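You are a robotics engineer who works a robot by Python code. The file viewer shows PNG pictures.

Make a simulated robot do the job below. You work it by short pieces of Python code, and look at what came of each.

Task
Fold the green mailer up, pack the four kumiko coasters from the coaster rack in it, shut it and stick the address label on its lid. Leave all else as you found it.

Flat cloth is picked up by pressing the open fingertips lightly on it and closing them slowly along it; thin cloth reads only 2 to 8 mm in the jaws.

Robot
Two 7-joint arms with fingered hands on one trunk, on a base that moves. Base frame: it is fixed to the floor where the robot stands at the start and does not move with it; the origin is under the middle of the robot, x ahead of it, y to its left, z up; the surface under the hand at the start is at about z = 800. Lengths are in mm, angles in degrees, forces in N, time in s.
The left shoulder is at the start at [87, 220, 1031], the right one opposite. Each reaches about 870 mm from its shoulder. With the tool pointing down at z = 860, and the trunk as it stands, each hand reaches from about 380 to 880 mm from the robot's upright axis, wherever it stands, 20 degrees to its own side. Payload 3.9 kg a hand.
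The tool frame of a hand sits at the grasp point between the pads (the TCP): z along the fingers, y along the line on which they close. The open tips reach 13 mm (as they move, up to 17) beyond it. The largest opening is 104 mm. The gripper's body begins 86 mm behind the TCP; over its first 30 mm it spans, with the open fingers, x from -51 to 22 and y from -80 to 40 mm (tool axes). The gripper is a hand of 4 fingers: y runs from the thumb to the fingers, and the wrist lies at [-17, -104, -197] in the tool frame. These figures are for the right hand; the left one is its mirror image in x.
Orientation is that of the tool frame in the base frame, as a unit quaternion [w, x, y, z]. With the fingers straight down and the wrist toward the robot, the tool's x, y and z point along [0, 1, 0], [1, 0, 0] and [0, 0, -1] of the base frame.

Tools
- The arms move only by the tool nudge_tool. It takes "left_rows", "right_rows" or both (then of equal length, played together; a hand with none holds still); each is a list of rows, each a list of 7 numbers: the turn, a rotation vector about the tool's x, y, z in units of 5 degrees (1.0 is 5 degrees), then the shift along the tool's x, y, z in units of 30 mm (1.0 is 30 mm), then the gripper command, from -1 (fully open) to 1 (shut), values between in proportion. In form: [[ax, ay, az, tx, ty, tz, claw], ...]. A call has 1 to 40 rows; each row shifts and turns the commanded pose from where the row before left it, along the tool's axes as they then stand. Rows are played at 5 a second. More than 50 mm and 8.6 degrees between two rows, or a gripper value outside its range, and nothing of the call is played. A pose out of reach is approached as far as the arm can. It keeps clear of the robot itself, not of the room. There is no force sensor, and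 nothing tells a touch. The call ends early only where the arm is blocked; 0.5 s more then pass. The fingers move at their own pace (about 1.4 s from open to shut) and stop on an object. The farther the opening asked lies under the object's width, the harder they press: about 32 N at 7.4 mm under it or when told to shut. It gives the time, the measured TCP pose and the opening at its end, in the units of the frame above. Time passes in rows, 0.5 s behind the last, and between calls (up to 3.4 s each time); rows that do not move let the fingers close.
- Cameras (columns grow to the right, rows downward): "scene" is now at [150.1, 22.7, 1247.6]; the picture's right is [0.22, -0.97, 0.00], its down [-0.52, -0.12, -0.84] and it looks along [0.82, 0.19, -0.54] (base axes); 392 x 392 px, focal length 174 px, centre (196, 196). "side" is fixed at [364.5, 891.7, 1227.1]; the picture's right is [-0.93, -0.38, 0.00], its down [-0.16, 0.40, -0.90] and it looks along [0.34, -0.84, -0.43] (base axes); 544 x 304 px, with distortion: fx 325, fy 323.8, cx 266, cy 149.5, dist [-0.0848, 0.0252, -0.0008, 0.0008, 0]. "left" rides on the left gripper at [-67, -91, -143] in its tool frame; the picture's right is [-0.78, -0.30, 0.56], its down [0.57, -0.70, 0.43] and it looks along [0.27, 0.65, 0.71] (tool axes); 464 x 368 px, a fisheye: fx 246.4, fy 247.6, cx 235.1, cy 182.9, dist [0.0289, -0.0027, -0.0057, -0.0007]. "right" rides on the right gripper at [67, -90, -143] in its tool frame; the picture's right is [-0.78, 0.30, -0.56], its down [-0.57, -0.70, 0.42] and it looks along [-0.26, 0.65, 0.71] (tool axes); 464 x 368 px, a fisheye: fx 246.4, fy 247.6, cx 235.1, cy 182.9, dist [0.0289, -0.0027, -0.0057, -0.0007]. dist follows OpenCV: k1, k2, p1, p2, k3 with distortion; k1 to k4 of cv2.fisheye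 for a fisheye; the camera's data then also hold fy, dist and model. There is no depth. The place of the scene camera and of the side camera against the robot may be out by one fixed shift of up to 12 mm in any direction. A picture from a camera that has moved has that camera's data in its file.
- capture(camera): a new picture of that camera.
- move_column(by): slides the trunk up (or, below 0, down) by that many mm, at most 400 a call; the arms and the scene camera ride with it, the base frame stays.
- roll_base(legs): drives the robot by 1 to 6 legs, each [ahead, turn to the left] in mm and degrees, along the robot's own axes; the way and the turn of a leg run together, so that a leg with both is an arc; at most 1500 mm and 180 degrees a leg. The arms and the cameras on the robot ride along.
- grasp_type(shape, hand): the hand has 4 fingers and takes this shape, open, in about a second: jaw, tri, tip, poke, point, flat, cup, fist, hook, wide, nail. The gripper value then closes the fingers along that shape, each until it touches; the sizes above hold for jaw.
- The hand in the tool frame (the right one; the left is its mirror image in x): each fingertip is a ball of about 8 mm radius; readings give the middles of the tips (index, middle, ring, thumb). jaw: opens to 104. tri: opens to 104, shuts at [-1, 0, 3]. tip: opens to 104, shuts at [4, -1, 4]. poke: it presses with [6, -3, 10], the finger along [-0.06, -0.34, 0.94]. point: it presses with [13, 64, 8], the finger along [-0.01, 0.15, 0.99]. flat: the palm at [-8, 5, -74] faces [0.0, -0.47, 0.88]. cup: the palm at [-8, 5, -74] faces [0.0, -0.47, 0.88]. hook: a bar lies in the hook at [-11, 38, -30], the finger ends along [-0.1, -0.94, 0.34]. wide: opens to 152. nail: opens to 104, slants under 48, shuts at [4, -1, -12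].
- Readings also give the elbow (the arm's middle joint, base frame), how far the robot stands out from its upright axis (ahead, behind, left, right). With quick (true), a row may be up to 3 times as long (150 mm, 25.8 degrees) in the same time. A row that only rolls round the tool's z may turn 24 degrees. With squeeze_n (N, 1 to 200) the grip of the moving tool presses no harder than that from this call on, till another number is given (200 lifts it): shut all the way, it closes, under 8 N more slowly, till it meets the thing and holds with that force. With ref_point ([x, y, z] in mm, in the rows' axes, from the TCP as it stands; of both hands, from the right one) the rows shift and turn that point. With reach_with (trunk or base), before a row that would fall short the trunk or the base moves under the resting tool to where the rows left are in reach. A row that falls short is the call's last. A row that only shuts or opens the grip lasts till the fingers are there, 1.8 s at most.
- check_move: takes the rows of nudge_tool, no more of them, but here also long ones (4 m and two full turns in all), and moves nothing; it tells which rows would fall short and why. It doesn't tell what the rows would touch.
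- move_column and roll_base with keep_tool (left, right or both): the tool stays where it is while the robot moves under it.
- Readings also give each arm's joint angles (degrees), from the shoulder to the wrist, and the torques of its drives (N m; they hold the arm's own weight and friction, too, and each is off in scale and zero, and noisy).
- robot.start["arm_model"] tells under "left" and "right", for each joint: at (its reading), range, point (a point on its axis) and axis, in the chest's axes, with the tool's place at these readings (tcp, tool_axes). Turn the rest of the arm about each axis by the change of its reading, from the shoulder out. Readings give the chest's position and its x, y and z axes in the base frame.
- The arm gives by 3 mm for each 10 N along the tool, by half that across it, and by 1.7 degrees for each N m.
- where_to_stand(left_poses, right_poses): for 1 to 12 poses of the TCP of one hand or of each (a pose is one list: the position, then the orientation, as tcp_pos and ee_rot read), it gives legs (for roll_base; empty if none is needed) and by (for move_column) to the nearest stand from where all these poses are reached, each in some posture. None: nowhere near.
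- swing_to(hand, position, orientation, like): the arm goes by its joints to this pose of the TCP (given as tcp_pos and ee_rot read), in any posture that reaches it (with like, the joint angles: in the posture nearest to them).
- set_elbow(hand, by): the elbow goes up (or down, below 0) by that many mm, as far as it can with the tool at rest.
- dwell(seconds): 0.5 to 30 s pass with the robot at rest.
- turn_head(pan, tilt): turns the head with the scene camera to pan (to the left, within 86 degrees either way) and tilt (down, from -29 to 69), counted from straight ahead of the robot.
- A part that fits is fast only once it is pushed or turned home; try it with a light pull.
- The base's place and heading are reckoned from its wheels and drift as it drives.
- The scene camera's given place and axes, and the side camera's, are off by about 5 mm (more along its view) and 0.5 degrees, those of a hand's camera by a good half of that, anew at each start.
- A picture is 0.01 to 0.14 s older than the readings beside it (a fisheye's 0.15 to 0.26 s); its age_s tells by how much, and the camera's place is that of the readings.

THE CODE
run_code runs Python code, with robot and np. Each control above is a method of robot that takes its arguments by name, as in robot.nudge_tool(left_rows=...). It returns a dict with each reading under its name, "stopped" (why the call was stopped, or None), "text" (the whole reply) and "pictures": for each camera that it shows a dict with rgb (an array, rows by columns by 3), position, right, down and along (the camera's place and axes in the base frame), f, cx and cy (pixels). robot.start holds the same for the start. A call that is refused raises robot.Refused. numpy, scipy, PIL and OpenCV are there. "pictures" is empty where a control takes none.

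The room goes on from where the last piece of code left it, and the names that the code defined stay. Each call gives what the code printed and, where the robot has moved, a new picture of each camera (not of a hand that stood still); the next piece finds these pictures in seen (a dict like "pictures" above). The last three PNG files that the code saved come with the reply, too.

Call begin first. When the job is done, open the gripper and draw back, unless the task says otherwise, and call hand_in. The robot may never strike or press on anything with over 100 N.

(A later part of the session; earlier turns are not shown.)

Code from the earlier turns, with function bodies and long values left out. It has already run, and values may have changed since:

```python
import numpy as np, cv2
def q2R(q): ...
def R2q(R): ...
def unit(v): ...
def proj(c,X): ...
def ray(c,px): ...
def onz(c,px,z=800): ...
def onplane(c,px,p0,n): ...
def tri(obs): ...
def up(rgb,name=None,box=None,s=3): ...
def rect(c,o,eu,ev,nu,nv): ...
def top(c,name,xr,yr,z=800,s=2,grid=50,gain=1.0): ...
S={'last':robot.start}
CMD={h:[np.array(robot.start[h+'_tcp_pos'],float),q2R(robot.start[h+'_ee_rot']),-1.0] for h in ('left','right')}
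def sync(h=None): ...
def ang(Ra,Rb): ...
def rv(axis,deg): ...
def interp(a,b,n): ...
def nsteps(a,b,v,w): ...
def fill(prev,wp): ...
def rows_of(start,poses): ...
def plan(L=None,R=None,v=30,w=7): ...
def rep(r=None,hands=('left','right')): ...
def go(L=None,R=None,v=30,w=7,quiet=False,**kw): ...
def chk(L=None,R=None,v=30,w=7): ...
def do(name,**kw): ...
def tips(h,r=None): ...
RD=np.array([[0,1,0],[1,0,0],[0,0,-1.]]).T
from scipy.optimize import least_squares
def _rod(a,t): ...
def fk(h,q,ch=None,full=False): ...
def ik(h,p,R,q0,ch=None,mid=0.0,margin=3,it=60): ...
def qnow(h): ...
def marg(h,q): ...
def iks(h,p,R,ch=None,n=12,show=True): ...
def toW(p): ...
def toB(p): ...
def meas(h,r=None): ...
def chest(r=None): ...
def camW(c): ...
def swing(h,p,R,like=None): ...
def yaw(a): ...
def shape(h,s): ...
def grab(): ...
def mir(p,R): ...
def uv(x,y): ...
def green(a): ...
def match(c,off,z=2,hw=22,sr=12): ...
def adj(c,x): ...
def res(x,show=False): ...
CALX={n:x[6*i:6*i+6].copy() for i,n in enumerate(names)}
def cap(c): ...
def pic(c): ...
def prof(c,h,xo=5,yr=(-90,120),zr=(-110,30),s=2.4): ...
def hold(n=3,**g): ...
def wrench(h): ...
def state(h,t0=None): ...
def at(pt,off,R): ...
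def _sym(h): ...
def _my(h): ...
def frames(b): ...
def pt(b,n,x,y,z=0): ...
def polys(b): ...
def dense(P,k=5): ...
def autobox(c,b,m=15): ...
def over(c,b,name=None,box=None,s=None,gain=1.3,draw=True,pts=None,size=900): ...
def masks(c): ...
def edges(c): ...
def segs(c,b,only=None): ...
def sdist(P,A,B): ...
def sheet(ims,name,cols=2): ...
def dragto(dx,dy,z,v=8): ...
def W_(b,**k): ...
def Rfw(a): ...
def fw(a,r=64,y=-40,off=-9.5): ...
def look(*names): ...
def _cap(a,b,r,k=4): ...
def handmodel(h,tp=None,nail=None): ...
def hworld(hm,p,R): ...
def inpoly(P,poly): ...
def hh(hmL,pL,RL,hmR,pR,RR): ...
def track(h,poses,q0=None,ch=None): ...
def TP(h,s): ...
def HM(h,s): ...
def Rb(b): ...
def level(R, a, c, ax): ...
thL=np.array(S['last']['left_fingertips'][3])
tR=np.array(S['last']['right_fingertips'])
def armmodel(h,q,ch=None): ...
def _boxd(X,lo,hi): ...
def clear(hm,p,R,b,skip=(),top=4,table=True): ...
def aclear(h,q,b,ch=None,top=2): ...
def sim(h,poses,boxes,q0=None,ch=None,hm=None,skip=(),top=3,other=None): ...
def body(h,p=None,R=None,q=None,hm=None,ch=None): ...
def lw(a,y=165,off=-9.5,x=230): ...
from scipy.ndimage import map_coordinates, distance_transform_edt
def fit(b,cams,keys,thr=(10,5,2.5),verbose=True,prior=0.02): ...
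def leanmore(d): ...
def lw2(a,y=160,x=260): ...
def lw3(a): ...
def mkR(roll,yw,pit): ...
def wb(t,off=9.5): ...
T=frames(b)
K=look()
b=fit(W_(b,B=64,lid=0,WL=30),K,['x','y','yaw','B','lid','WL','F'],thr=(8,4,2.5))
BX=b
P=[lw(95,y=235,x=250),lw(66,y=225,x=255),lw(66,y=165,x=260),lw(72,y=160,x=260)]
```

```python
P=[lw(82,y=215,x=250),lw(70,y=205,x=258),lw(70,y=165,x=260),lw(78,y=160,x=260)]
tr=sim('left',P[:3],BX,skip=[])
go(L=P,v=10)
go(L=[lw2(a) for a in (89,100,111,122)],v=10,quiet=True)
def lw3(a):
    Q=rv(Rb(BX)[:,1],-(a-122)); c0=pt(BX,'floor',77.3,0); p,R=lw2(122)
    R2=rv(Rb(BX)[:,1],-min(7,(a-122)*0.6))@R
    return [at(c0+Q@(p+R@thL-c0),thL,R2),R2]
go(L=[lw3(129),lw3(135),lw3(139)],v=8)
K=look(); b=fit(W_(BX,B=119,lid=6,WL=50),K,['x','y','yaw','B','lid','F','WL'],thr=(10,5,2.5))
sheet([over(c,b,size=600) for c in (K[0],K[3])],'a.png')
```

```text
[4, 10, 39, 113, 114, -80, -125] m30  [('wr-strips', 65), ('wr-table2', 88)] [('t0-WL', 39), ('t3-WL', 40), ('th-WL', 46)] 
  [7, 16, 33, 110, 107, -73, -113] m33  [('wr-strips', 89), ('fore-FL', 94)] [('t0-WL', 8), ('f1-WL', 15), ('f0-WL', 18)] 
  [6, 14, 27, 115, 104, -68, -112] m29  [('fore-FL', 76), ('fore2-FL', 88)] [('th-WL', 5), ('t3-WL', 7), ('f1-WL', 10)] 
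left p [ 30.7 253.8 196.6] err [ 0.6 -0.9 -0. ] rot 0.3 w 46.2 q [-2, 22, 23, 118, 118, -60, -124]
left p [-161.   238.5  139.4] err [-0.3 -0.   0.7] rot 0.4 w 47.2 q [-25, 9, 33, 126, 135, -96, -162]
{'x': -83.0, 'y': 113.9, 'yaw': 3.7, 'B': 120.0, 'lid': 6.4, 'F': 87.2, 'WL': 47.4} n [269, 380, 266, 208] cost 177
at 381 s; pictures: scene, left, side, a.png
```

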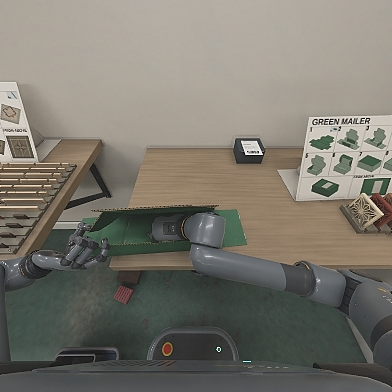

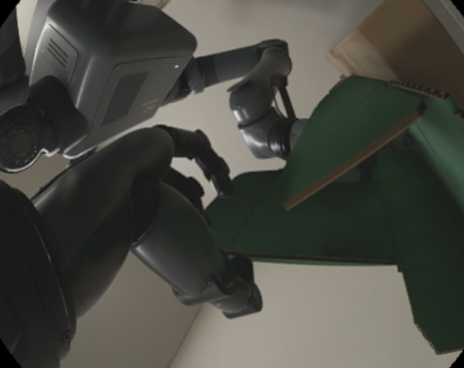

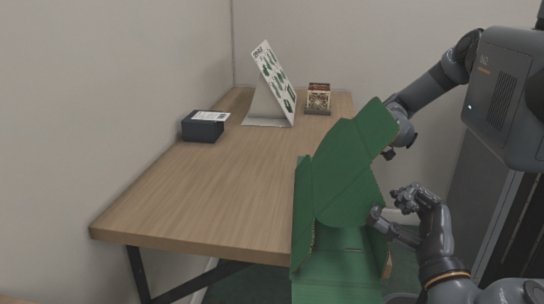

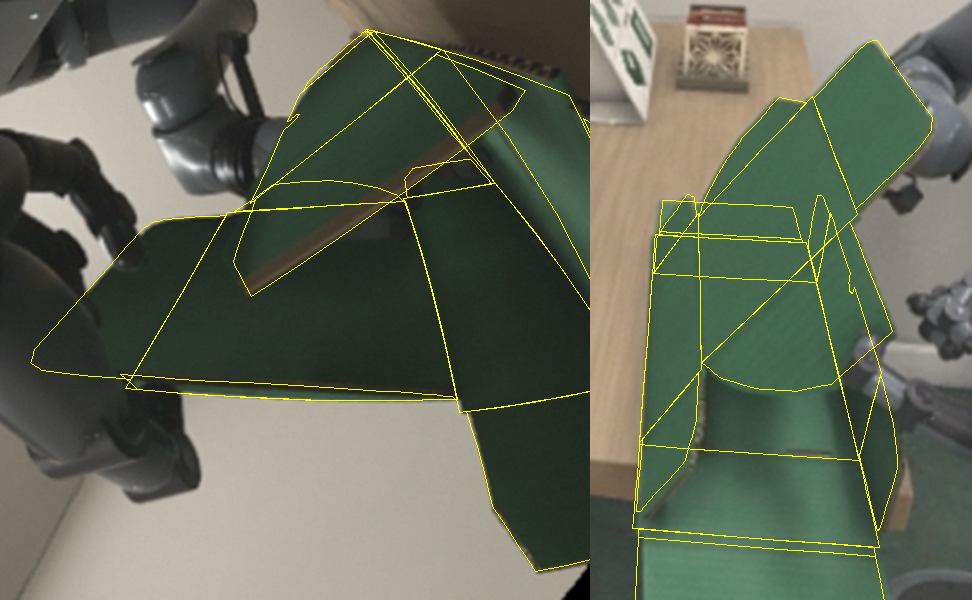

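```python
go(L=[lw3(129),lw2(122),lw2(111),lw2(102,y=162),lw2(100,y=180),lw2(102,y=215),lw2(104,y=245)],v=10,quiet=True)
K=look(); b=fit(W_(b,B=91,lid=0,WL=30),K,['x','y','yaw','B','lid','F','WL'],thr=(15,6,2.5))
sheet([over(c,b,size=600) for c in K],'a.png')
```

```text
{'x': -83.8, 'y': 114.3, 'yaw': 4.4, 'B': 92.5, 'lid': 3.0, 'F': 87.4, 'WL': 34.2} n [385, 431, 194, 183] cost 157
at 392 s; pictures: scene, left, side, a.png
```

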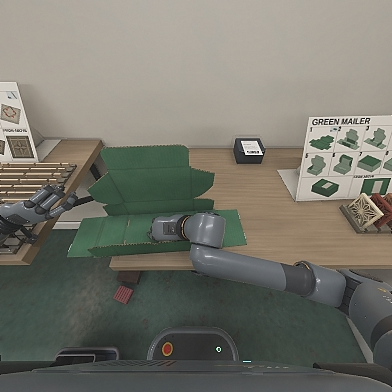

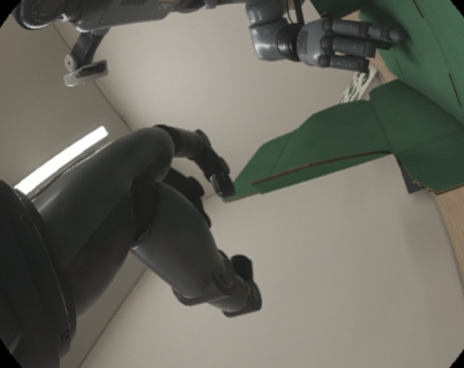

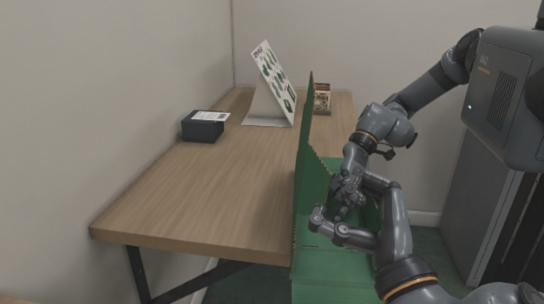

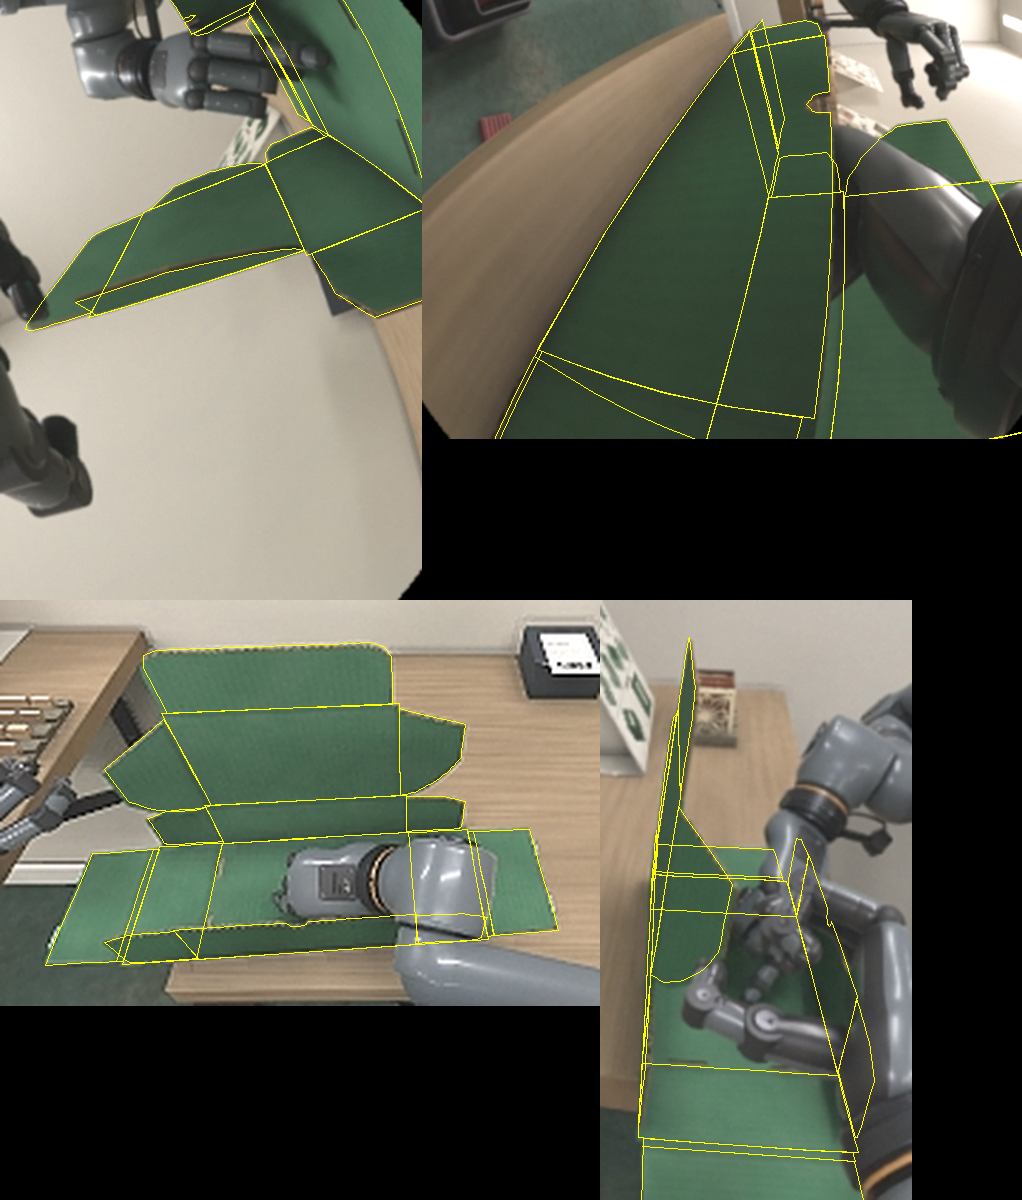

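```python
BX=b
go(L=[[CMD['left'][0]+[-30,-10,60]],[(-110,380,260),yaw(-60)@RD]],v=20)
pm,Rm=meas('right')
RH3=level(Rb(BX)@rv([0,1,0],-24)@yaw(90)@RD,tR[0],tR[3],[1,0,0])
p3=at(pt(BX,'floor',-10,30,22),tR[0],RH3)
P=[[pm+[2,0,6],Rm],[p3,RH3],[p3+[-10,0,40],RH3],[p3+[-40,0,100],RH3],[p3+[-80,-20,130],Rb(BX)@yaw(20)@RD]]
tr=sim('right',P,BX,skip=['floor','table'])
```

```text
left p [-110.   381.2  260.7] err [-0.   1.2  0.7] rot 0.3 w 46.3 q [-33, 92, 57, 115, 128, -81, -37]
  [28, 35, -63, 128, 19, -54, -21] m16  [('wr-F', 57), ('wr-FR', 59)] [('palm-F', 7), ('th-F', 8), ('f0-F', 12)] 
  [34, 35, -57, 126, 40, -61, -22] m17  [('wr-WR', 59), ('wr-lid', 65)] [('palm-F', 31), ('t3-OR', 32), ('f0-F', 34)] 
  [31, 29, -50, 130, 40, -72, -24] m14  [('elbow-table', 60), ('wr-T', 73)] [('f0-F', 40), ('th-F', 43), ('t0-F', 51)] 
  [26, 13, -42, 136, 35, -92, -28] m8  [('elbow-table', 53), ('upper-table', 71)] [('t0-F', 46), ('f0-F', 51), ('t3-F', 53)] 
  [52, 27, -59, 141, 32, -111, 72] m3 UNREACH 10 2 [('elbow-table', 102), ('upper-table', 120)] [('f0-lid', 77), ('f0-T', 80), ('t0-F', 83)]
at 398 s; pictures: scene, left, side
```

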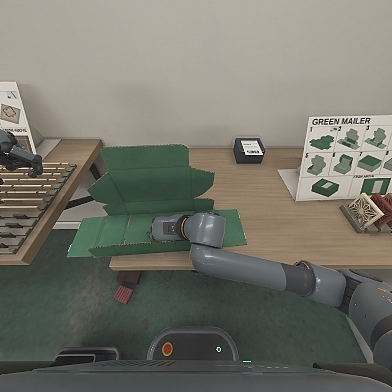

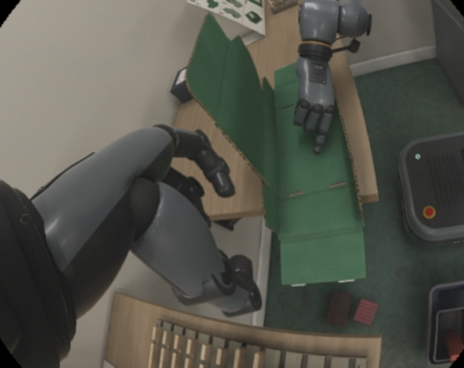

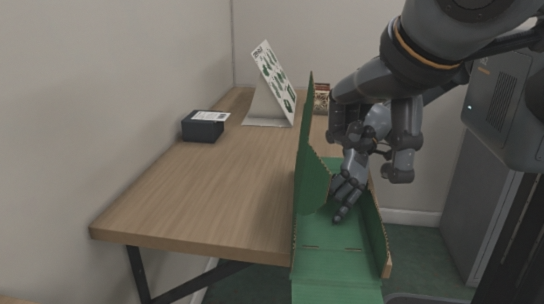

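```python
go(R=P[:3],v=12,w=4)
do('move_column',by=90); r=do('roll_base',legs=[[-115,0]]); sync(); print(chest()[0]); rep()
go(L=[[(-150,280,200),yaw(-45)@RD]],R=[[(-170,60,150),Rb(BX)@RD]])
shape('right','jaw'); do('dwell',seconds=0.5); hold(4,right=0.3)
K=look(); BX=fit(BX,K[:3],['x','y','yaw','B','lid','F','WL'],thr=(8,4,2.5)); b2=fit(BX,K[3:],['x','y','yaw'],thr=(8,4,2.5))
```

```text
right p [-91.9  86.2  72.2] err [-1.2  0.4  4.7] rot 0.8 w 102.5 q [40, 38, -56, 132, 43, -64, -15]
[-646.00253196    3.31992898  403.3       ]
left p [-229.6  379.3  351.6] err [0. 0. 0.] rot 0.0 w 46.3 q [-33, 93, 57, 115, 128, -81, -37]
right p [-210.9   85.3  162.9] err [0. 0. 0.] rot 0.0 w 102.5 q [40, 38, -56, 132, 44, -64, -16]
left p [-151.1  279.6  199.8] err [-1.1 -0.4 -0.2] rot 0.4 w 46.3 q [-46, 119, 38, 123, 117, -32, -16]
right p [-169.3   60.4  149.9] err [ 0.7  0.4 -0.1] rot 0.2 w 102.5 q [33, 13, -54, 116, 2, -104, 62]
right jaw [[11.8, 55.7, 3.6], [-11.8, 56.1, 3.4], [-34.3, 53.1, 2.3], [0.2, -60.1, 0.6]]
right w 36.0 [[9.2, 26.0, 4.0], [-11.0, 26.0, 3.7], [-32.0, 26.7, 1.9], [-0.3, -27.0, 2.8]]
{'x': -84.9, 'y': 116.1, 'yaw': 4.7, 'B': 94.0, 'lid': 4.0, 'F': 89.4, 'WL': 12.3} n [344, 460, 276] cost 197
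{'x': -82.5, 'y': 115.4, 'yaw': 4.7} n [254] cost 58
at 414 s; pictures: scene, right, left, side
```

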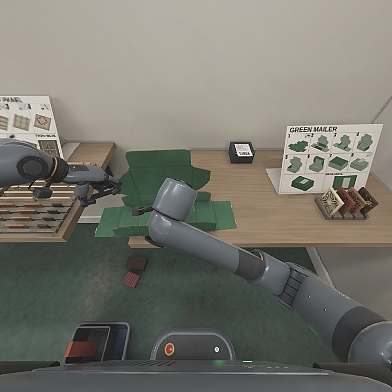

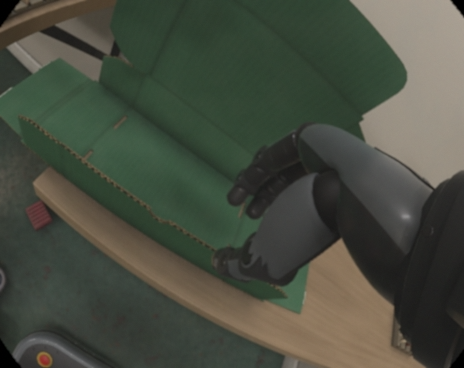

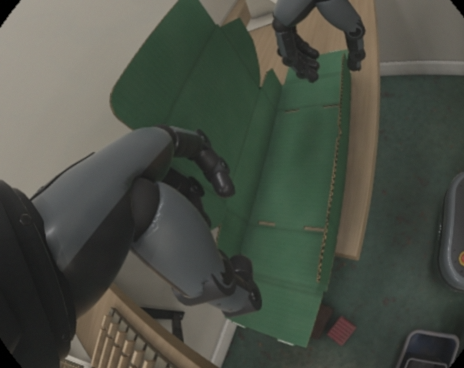

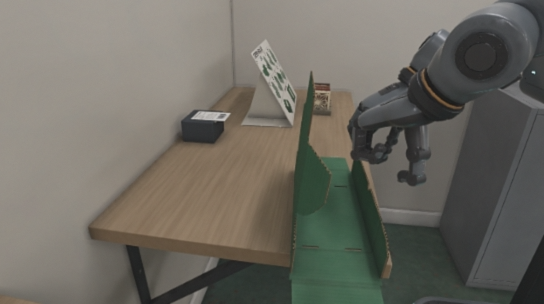

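```python
BX['WL']=33
o=iks('left',np.array([-150,280,200.]),yaw(-45)@RD)
Rg=Rb(BX)@RD
g=pt(BX,'F',-77.3-40,-25)
go(R=[[g+[0,0,60],Rg],[g+[-1,0,0]]],v=15)
hold(8,right=1,squeeze_n=20); print(tips('right'))
g0=CMD['right'][0].copy()
go(R=[[g0+[-35,-50,0.3],yaw(-7)@Rg]],v=6,w=2)
K=look(); b=fit(W_(BX,x=BX['x']-35,y=BX['y']-52,yaw=1),K,['x','y','yaw','B','lid','F'],thr=(15,6,2.5))
```

```text
left [-34, 128, 9, 110, -20, 27, 116] margin 19 elbow [-504.  462.  555.] wrist [-212.  366.  396.]
   left [5, 81, -3, 128, 88, -61, -6] margin 16 elbow [-532.  511.  359.] wrist [-212.  366.  396.]
   left [114, -19, 123, 110, -61, -98, -112] margin 4 elbow [-322.   49.  468.] wrist [-212.  366.  396.]
   left [116, -20, 135, 129, 120, 97, 48] margin 3 elbow [-328.   42.  471.] wrist [-212.  366.  396.]
right p [-161.6   84.4   40. ] err [-0.3 -0.3 -1.3] rot 0.2 w 36.4 q [30, 14, -64, 103, -1, -88, 69]
right w 0.1 [[7.3, 5.5, 3.5], [-11.2, 5.2, 3.4], [-30.3, 4.3, -0.5], [0.0, -9.3, 1.6]]
[[-156.4968908    92.48604223   36.68245767]
 [-155.2281079    74.02730038   36.80509195]
 [-154.50064927   54.92492811   40.72939795]
 [-170.62226201   83.96081079   38.6148958 ]]
right p [-194.3   35.3   41.2] err [ 2.   0.5 -0.4] rot 0.2 w 0.1 q [23, 19, -64, 114, -7, -94, 73]
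{'x': -118.3, 'y': 52.3, 'yaw': -3.8, 'B': 93.5, 'lid': 1.5, 'F': 85.5} n [367, 408, 306, 237] cost 211
at 423 s; pictures: scene, right, side
```

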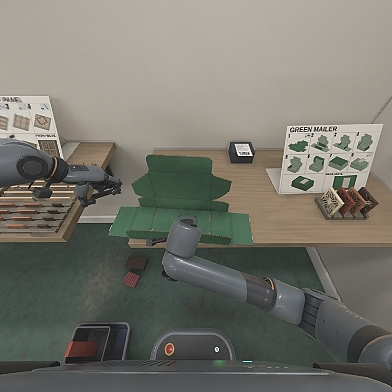

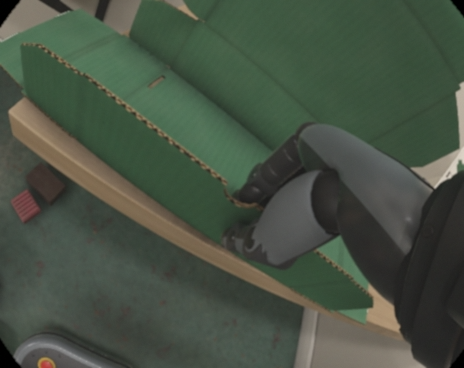

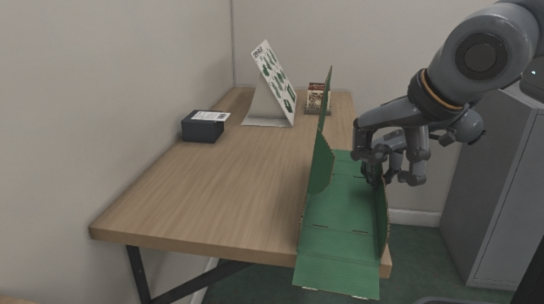

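```python
go(R=[[g0+[-63,-87,0.3],yaw(-7)@Rg],[g0+[-58,-87,0.3]]],v=5,w=2)
hold(4,right=0.3); go(R=[[CMD['right'][0]+[0,0,90]],[(-230,-120,170),yaw(20)@RD]],v=20)
go(L=[[(-270,300,220)]])
o=iks('left',np.array([-270,290,200.]),yaw(-30)@RD)
```

```text
right p [-219.1    0.2   40.3] err [ 0.2  2.5 -1.3] rot 0.2 w 0.1 q [18, 26, -64, 122, -8, -93, 73]
right w 36.0 [[8.5, 26.5, 4.6], [-10.9, 26.5, 3.8], [-32.6, 26.0, -0.6], [1.1, -26.9, 2.4]]
right p [-230.8 -120.9  170.6] err [-0.8 -0.9  0.6] rot 0.2 w 36.0 q [-2, -2, -25, 144, -5, -106, 1]
left p [-268.2  301.7  218.6] err [ 1.8  1.7 -1.4] rot 0.1 w 46.3 q [-67, 86, 64, 144, 104, -48, -14]
   left [-10, 31, 33, 134, -116, 100, 158] margin 10 elbow [-602.  390.  164.] wrist [-352.  357.  396.]
   left [125, -19, 131, 136, -65, -94, -120] margin 4 elbow [-346.   33.  509.] wrist [-352.  357.  396.]
at 433 s; pictures: scene, right, left, side
```

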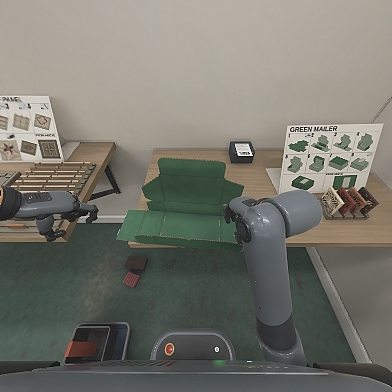

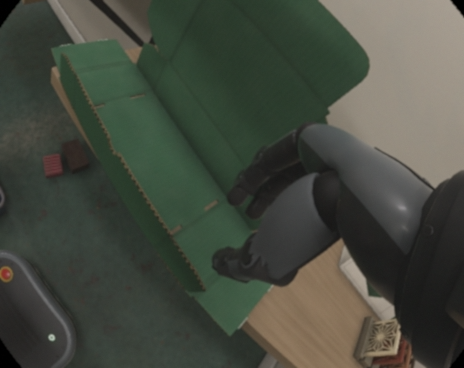

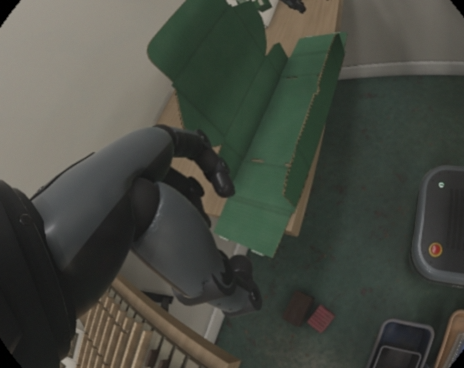

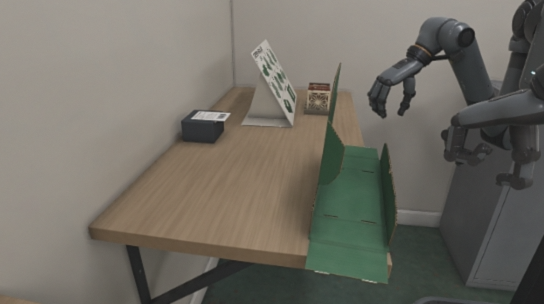

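```python
t=S['last']['time_s']; do('roll_base',legs=[[-25,0]]); do('roll_base',legs=[[-25,0]]); print(S['last']['time_s']-t); do('move_column',by=40); sync(); print(chest()[0]); rep()
go(L=[[(-230,310,240)]],R=[[(-230,-250,210),yaw(30)@RD]])
for h,s in (('left',1),('right',-1)):
    p=np.array([-200,s*280,200.]); R=yaw(-s*35)@RD
    o=iks(h,p,R)
```

```text
2.5
[-694.64314997    2.55163237  442.7       ]
left p [-318.7  301.2  260. ] err [0. 0. 0.] rot 0.0 w 46.3 q [-67, 86, 64, 144, 105, -48, -14]
right p [-279.6 -118.2  210.4] err [0. 0. 0.] rot 0.0 w 36.0 q [-2, -2, -25, 144, -5, -106, 1]
left p [-229.4  309.8  238.2] err [ 0.6 -0.2 -1.8] rot 0.0 w 46.3 q [-48, 107, 41, 126, 111, -39, -17]
right p [-231.7 -251.   208.1] err [-1.7 -1.  -1.9] rot 0.3 w 36.0 q [4, 17, 6, 137, 36, -103, -10]
   left [-39, 131, 8, 114, -17, 14, 120] margin 16 elbow [-540.  456.  596.] wrist [-276.  354.  396.]
   left [1, 69, -4, 130, 69, -64, 5] margin 14 elbow [-592.  497.  337.] wrist [-276.  354.  396.]
   left [125, -8, 143, 111, -68, -76, -115] margin 4 elbow [-374.   76.  572.] wrist [-276.  354.  396.]
   left [118, -20, 144, 130, 129, 87, 52] margin 3 elbow [-382.   39.  511.] wrist [-276.  355.  398.]
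   right [-37, 130, 5, 114, -16, 15, 118] margin 17 elbow [-543. -450.  594.] wrist [-276. -354.  397.]
   right [-1, 72, -3, 130, 72, -61, 4] margin 14 elbow [-597. -493.  353.] wrist [-276. -354.  397.]
   right [115, -20, 141, 130, 129, 90, 52] margin 3 elbow [-376.  -33.  499.] wrist [-276. -354.  397.]
   right [112, -20, 126, 112, -56, -90, -108] margin 3 elbow [-371.  -39.  494.] wrist [-276. -354.  396.]
at 438 s; pictures: scene, right, left, side
```

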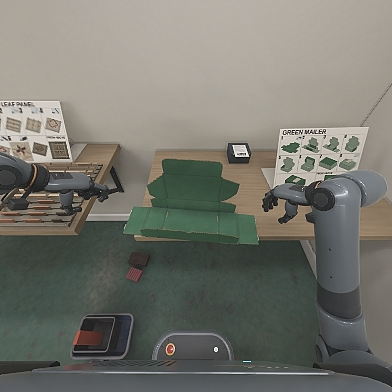

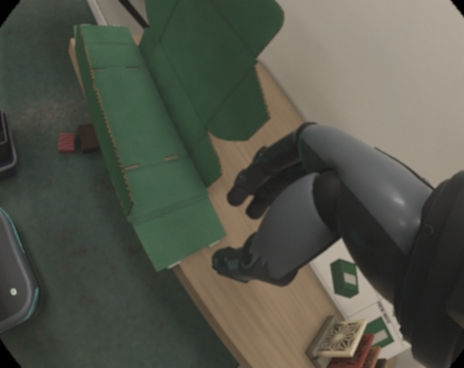

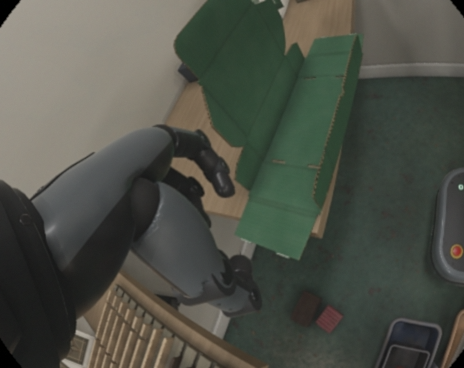

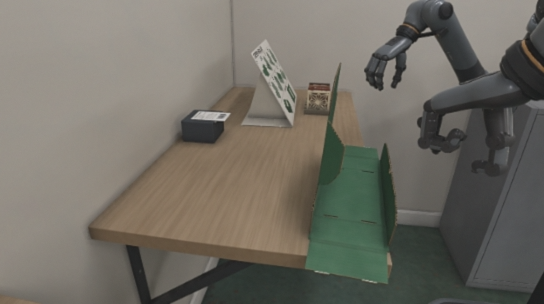

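```python
print(toW(S['last']['left_elbow']),toW(S['last']['right_elbow']))
do('set_elbow',hand='left',by=float(290-toW(S['last']['left_elbow'])[2])); do('set_elbow',hand='right',by=float(290-toW(S['last']['right_elbow'])[2])); rep()
K=look(); BX=fit(W_(b,x=-142,y=15,yaw=-4,F=88),K[:3],['x','y','yaw','B','lid','F','WL','WR'],thr=(12,5,2.5)); b2=fit(BX,K[3:],['x','y','yaw'],thr=(8,4,2.5))
sheet([over(c,BX,size=600) for c in K],'a.png')
```

```text
[-614.00261484  500.59435553  528.7       ] [-572.85941996 -308.76809573  168.7       ]
left p [-229.8  311.   238.8] err [ 0.2  1.  -1.2] rot 0.0 w 46.3 q [-1, 56, 13, 130, 78, -84, -13]
right p [-230.6 -250.9  207.4] err [-0.6 -0.9 -2.6] rot 0.3 w 36.0 q [-4, 56, 1, 139, 57, -76, 10]
{'x': -141.3, 'y': 16.0, 'yaw': -4.7, 'B': 94.5, 'lid': -0.4, 'F': 121.6, 'WL': 34.9, 'WR': -2.2} n [397, 348, 290] cost 105
{'x': -135.9, 'y': 31.9, 'yaw': -4.3} n [226] cost 31
at 443 s; pictures: scene, side, a.png
```

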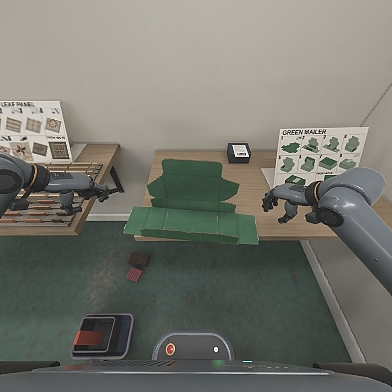

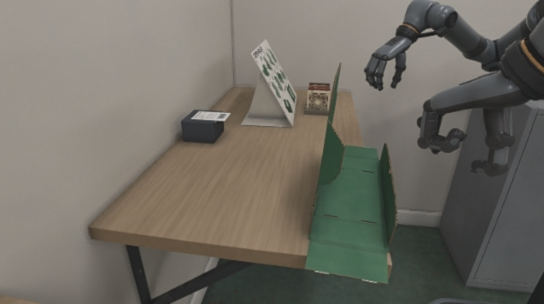

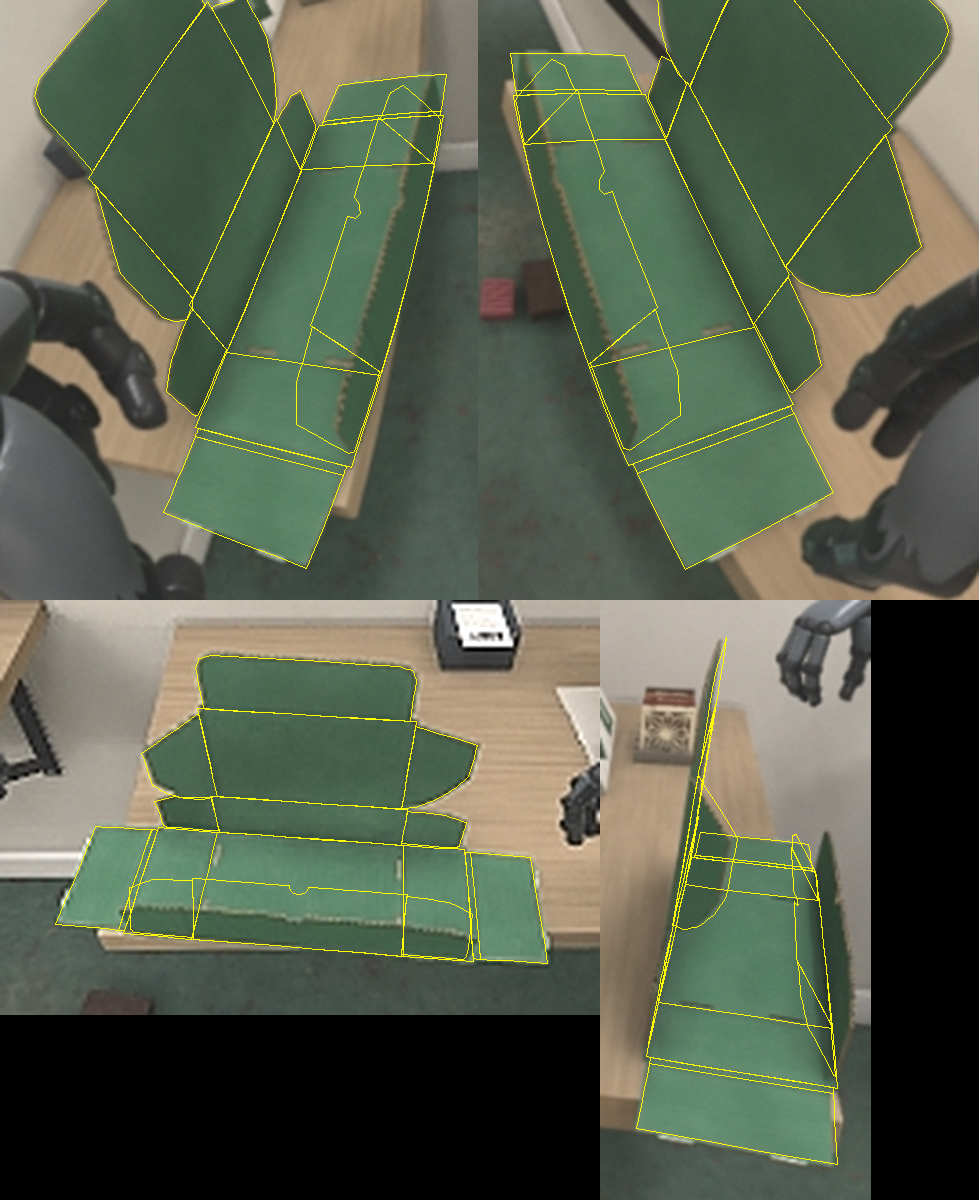

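```python
lib9=r'''
def feats2(c):
    G,Bg,g=masks(c)
    k=cv2.getStructuringElement(cv2.MORPH_ELLIPSE,(9,9))
    Bo=cv2.morphologyEx(Bg.astype(np.uint8),cv2.MORPH_OPEN,k)>0
    a=cv2.GaussianBlur(c['rgb'].astype(np.float32),(0,0),0.8); sm=a.sum(-1)+10
    br=(a[...,0]-a[...,1])/sm; rb=(a[...,0]-a[...,2])/sm
    th=cv2.morphologyEx(br,cv2.MORPH_TOPHAT,k)
    Gn=cv2.blur(G.astype(np.float32),(13,13))
    mx=np.maximum
    ridge=((br>=np.roll(br,1,0))&(br>=np.roll(br,-1,0)))|((br>=np.roll(br,1,1))&(br>=np.roll(br,-1,1)))
    T=(th>0.05)&(rb>0.015)&(Gn>0.35)&ridge&(cv2.dilate(Bo.astype(np.uint8),np.ones((7,7),np.uint8))==0)
    ys,xs=np.nonzero(T); thin=np.c_[xs,ys]+0.5
    e=edges(c); near=cv2.dilate(Bo.astype(np.uint8),np.ones((7,7),np.uint8))>0
    ei=np.clip(e.astype(int),0,np.array(Bo.shape[::-1])-1); e=e[near[ei[:,1],ei[:,0]]]
    return e,thin,distance_transform_edt(Bo)
SLOT=[np.array([[sx-15,sy,0],[sx+15,sy,0.]]) for sx in (-41,41) for sy in (-115.2,115.2)]
def _lines(bb):
    T=frames(bb)['floor']
    D=[dense(P,4) for P in polys(bb).values()]+[s@T[0].T+T[1] for s in SLOT]
    n=np.cumsum([0]+[len(d) for d in D]); X=np.vstack(D)
    return X,np.concatenate([np.roll(np.arange(n[i],n[i+1]),-1) for i in range(len(D))])
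def fit(b,cams,keys,thr=(10,5,2.5),verbose=True,prior=0.05):
    b=dict(b); FE=[feats2(c) for c in cams]; b0=dict(b)
    for th in thr:
        Ps=[]; X,nxt=_lines(b)
        for c,(e,t,dt) in zip(cams,FE):
            e=np.vstack([e[::max(1,len(e)//300)],t[::max(1,len(t)//200)]]); A=proj(c,X)
            Ps.append(e[sdist(e,A,A[nxt])<th] if len(e) else e)
        def f(x):
            bb=dict(b); bb.update(zip(keys,x)); r=[prior*(x-np.array([b0.get(k,0) for k in keys]))]
            X,nxt=_lines(bb)
            for c,P,fe in zip(cams,Ps,FE):
                A=proj(c,X)
                if len(P): r.append(sdist(P,A,A[nxt]))
                r.append(0.6*np.maximum(0,map_coordinates(fe[2],[A[:,1]-0.5,A[:,0]-0.5],order=1,cval=0)-1))
            return np.concatenate(r)
        s=least_squares(f,[b.get(k,0) for k in keys],loss='cauchy',f_scale=th/3,max_nfev=20,x_scale=1.0,ftol=1e-4)
        b.update(zip(keys,[float(v) for v in s.x]))
    if verbose: print({k:round(b[k],1) for k in keys},'n',[len(P) for P in Ps],'cost %.0f'%s.cost)
    return b
'''
open('lib9.py','w').write(lib9); exec(lib9)
BX=fit(W_(BX,F=87,WR=0),K[:3],['x','y','yaw','B','lid','F','WL','WR'],thr=(8,4,2.5)); b2=fit(BX,K[3:],['x','y','yaw'],thr=(8,4,2.5))
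sheet([over(c,BX,size=600) for c in K],'a.png')
```

```text
{'x': -141.7, 'y': 16.0, 'yaw': -4.7, 'B': 94.2, 'lid': -0.1, 'F': 86.7, 'WL': 34.8, 'WR': -1.9} n [534, 520, 293] cost 153
{'x': -136.7, 'y': 20.7, 'yaw': -4.3} n [248] cost 39
at 443 s; pictures: a.png
```

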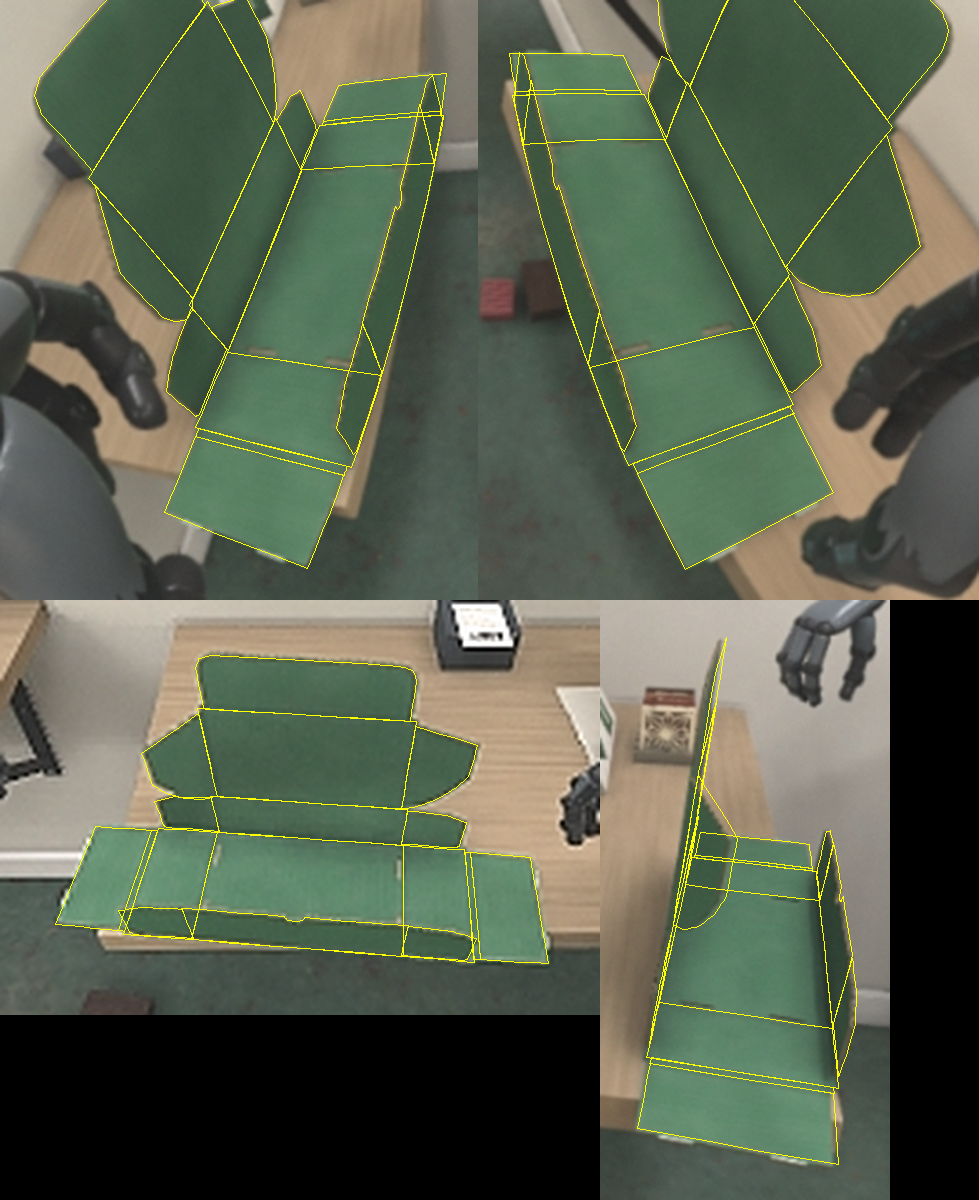

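```python
SIDE={'R':np.eye(3),'t':np.zeros(3)}
def cap(c):
    r=robot.capture(camera=c); d=adj(camW(r['pictures'][c]),CALX[c])
    if c=='side':
        d['position']=SIDE['R']@d['position']+SIDE['t']
        for k in ('right','down','along'): d[k]=SIDE['R']@d[k]
    return d
def recal_side(b,b2):
    Q=yaw(b['yaw']-b2['yaw']); t=np.array([b['x'],b['y'],0])-Q@np.array([b2['x'],b2['y'],0])
    SIDE['R']=Q@SIDE['R']; SIDE['t']=Q@SIDE['t']+t
recal_side(BX,b2)
shape('left','tip'); shape('right','tip'); do('dwell',seconds=0.5); hold(5,right=0.03)
tL=np.array(S['last']['left_fingertips']); tR=np.array(S['last']['right_fingertips'])
def holder(h,b,x,y,lean,tp,z=10):
    s=1 if h=='left' else -1
    R=level(Rb(b)@rv([0,1,0],-lean)@yaw(-90*s)@RD,tp[0],tp[3],[1,0,0])
    return at(pt(b,'floor',x,y,z),tp[0],R),R
pH,RH=holder('left',BX,-8,-15,22,tL)
trH=sim('left',[[pH+[-45,10,130],RH],[pH+[-15,0,60],RH],[pH,RH]],BX,skip=['floor','table'])
HB=body('left',pH,RH,trH[-1][0])
def fe(h,e,b,tp,r=None,off=-9.5,zc=50,dz=0):
    s=1 if h=='left' else -1; n='FL' if s>0 else 'FR'
    r=r or np.interp(e,[0,95,122],[54,54,60]); bb=W_(b,F=90,**{n:e}); R=Rb(b)@yaw(s*8)@RD
    return [at(pt(bb,n,-77.3-zc,s*(118+r),off)+[0,0,dz],tp[0],R),R],bb
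E=[0,30,60,90,105,122]
print('front ear'); tr=sim('right',[fe('right',e,BX,tR)[0] for e in E],[fe('right',e,BX,tR)[1] for e in E],other=HB,top=4)
def be(h,e,b,tp,r=None,off=-9.5,zc=50,dz=0,roll=62):
    s=1 if h=='left' else -1; n='BL' if s>0 else 'BR'
    r=r or np.interp(e,[0,95,122],[54,54,60]); bb=W_(b,B=91,**{n:e}); R=Rb(b)@rv([1,0,0],-s*roll)@RD
    return [at(pt(bb,n,77.3+zc,s*(118+r),off)+[0,0,dz],tp[3],R),R],bb
b3=W_(BX,FR=92)
print('back ear'); tr=sim('right',[be('right',e,b3,tR)[0] for e in E],[be('right',e,b3,tR)[1] for e in E],q0=tr[-1][0],other=HB,top=4)
```

```text
left tip [[-12.2, 56.7, 4.2], [11.7, -3.2, -46.2], [29.3, -7.4, -54.7], [0.2, -58.9, 0.5]]
right tip [[12.1, 58.4, 2.5], [-10.9, -3.9, -41.9], [-30.2, -8.0, -49.7], [0.1, -59.0, 0.4]]
right w 49.5 [[9.7, 32.2, 3.8], [-11.4, -3.9, -45.6], [-30.3, -6.7, -53.4], [-0.4, -33.9, 2.8]]
  [23, 45, -32, 122, 67, -64, -51] m22  [('wr-T', 115), ('wr-WL', 121)] [('t0-F', 61), ('t3-F', 67), ('f0-F', 67)] 
  [25, 41, -40, 109, 66, -56, -58] m35  [('wr-WL', 50), ('wr-T', 83)] [('f0-F', 43), ('th-F', 47), ('t0-F', 49)] 
  [26, 37, -43, 98, 68, -50, -65] m46  [('wr-WL', 19), ('wr-lid', 72)] [('t3-OL', 11), ('th-OL', 17), ('wrist-WL', 26)] 
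front ear
  [-15, 18, -35, 128, -21, -79, 48] m16  [('wr-FR', 183), ('wr-F', 185)] [('f0-FR', -8), ('t0-FR', 0), ('f1-FR', 16), ('f2-FR', 25)] ('f0', 'f0', 147)
  [-11, 14, -33, 123, -20, -80, 45] m20  [('wr-F', 167), ('fore-F', 167)] [('f0-FR', -9), ('t0-FR', 0), ('f1-FR', 21), ('f2-FR', 34)] ('f0', 'f0', 138)
  [-6, 13, -33, 119, -19, -81, 46] m25  [('wr-F', 151), ('fore-F', 151)] [('f0-FR', -4), ('t0-FR', 0), ('f1-FR', 23), ('th-F', 30)] ('t0', 'f0', 119)
  [-2, 11, -35, 115, -20, -82, 48] m29  [('wr-F', 142), ('fore-F', 143)] [('t0-FR', 0), ('f0-FR', 0), ('th-F', 3), ('th-FR', 3)] ('t0', 'f0', 93)
  [0, 10, -37, 113, -20, -83, 50] m31  [('wr-F', 141), ('fore-F', 142)] [('th-F', -3), ('th-FR', -2), ('t0-FR', 0), ('t3-F', 1)] ('t0', 'f0', 78)
  [1, 9, -39, 111, -21, -84, 52] m31  [('wr-F', 141), ('fore-F', 142)] [('th-F', -2), ('t0-FR', 0), ('t3-F', 2), ('f1-FR', 3)] ('t0', 'f0', 59)
back ear
  [18, 23, -6, 76, 81, -46, 9] m46  [('wr-table', 70), ('wr-IR', 94)] [('th-BR', -2), ('t3-BR', 0), ('f2-table', 30), ('f1-BR', 39)] ('t3', 'f0', 168)
  [12, 24, -7, 84, 79, -44, 12] m46  [('wr-table', 70), ('wr-IR', 93)] [('t3-BR', 0), ('th-BR', 3), ('f2-table', 30), ('f2-OR', 34)] ('t3', 'f0', 152)
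  [8, 24, -9, 90, 76, -42, 16] m47  [('wr-table', 70), ('wr-IR', 84)] [('t3-BR', 0), ('th-BR', 6), ('f2-OR', 27), ('f2-SR', 28)] ('t3', 'f0', 128)
  [6, 24, -13, 94, 72, -38, 20] m46  [('wr-table', 71), ('wr-IR', 74)] [('t3-BR', 0), ('t0-B', 4), ('t0-BR', 4), ('th-BR', 7)] ('t3', 'f0', 100)
  [6, 24, -16, 94, 70, -36, 23] m47  [('wr-IR', 71), ('wr-table', 72)] [('t0-B', 0), ('t3-BR', 0), ('t0-BR', 5), ('f0-B', 6)] ('t3', 'f0', 85)
  [7, 24, -19, 94, 67, -34, 27] m47  [('wr-IR', 69), ('wr-table', 72)] [('t3-BR', 0), ('palm-WR', 0), ('f1-B', 1), ('f1-BR', 1)] ('t3', 'f0', 69)
at 449 s; pictures: scene, right, left, side
```

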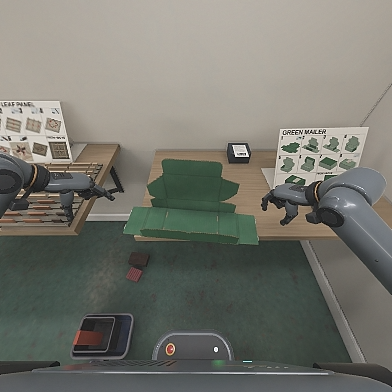

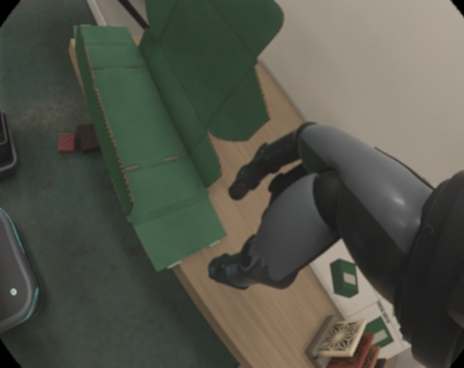

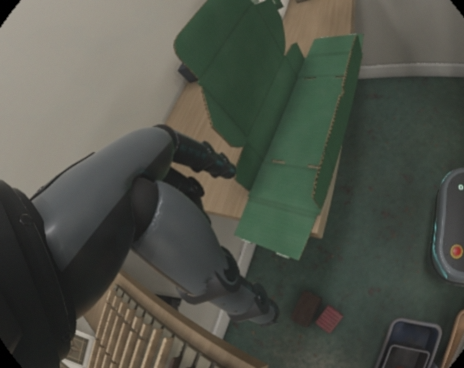

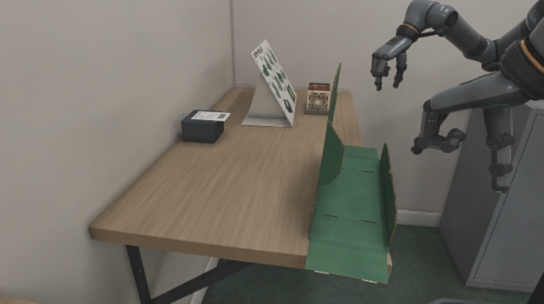

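```python
go(L=[[pH+[-70,80,170],RH],[pH+[-45,10,130],RH],[pH+[-15,0,60],RH],[pH+[-3,0,12],RH]],v=20); tL0=state('left')
go(L=[[pH+[0,0,-5]]],v=4,quiet=True); state('left',tL0)
go(R=[fe('right',0,BX,tR,off=-32,dz=80)[0],fe('right',0,BX,tR,off=-32)[0]],v=20)
go(R=[fe('right',e,BX,tR)[0] for e in (-5,10,25,40,55)],v=8)
K=look(); b=fit(W_(BX,FR=62,F=90),K,['x','y','yaw','F','FR'],thr=(10,5,2.5))
sheet([over(c,b,size=650) for c in K],'a.png')
```

```text
left p [-137.3   58.2   25.9] err [ 0.6 -0.4 -1.3] rot 0.2 w 91.3 q [22, 32, -37, 99, 63, -57, -67]
left cmd [-137.8   58.6   27.2] err [ 0.6 -0.4 -1.3] tipz [22.  72.8 87.  21.9] 
left cmd [-134.8   58.6   10.2] err [ 0.3 -1.5  4.5] tipz [10.2 61.7 76.  12.1] F [ 3.2 -1.3 -7.5]
right p [-297.6 -151.7   54.8] err [ 0.5 -2.7 -0.3] rot 0.3 w 49.4 q [-22, 14, -35, 130, -26, -77, 43]
right p [-228.4 -143.6   56.8] err [-2.1 -4.1  1.7] rot 0.6 w 48.7 q [-7, 13, -32, 120, -19, -80, 46]
{'x': -129.9, 'y': 21.6, 'yaw': -0.6, 'F': 85.4, 'FR': 52.3} n [136, 363, 200, 146] cost 217
at 468 s; pictures: scene, right, left, side, a.png
```

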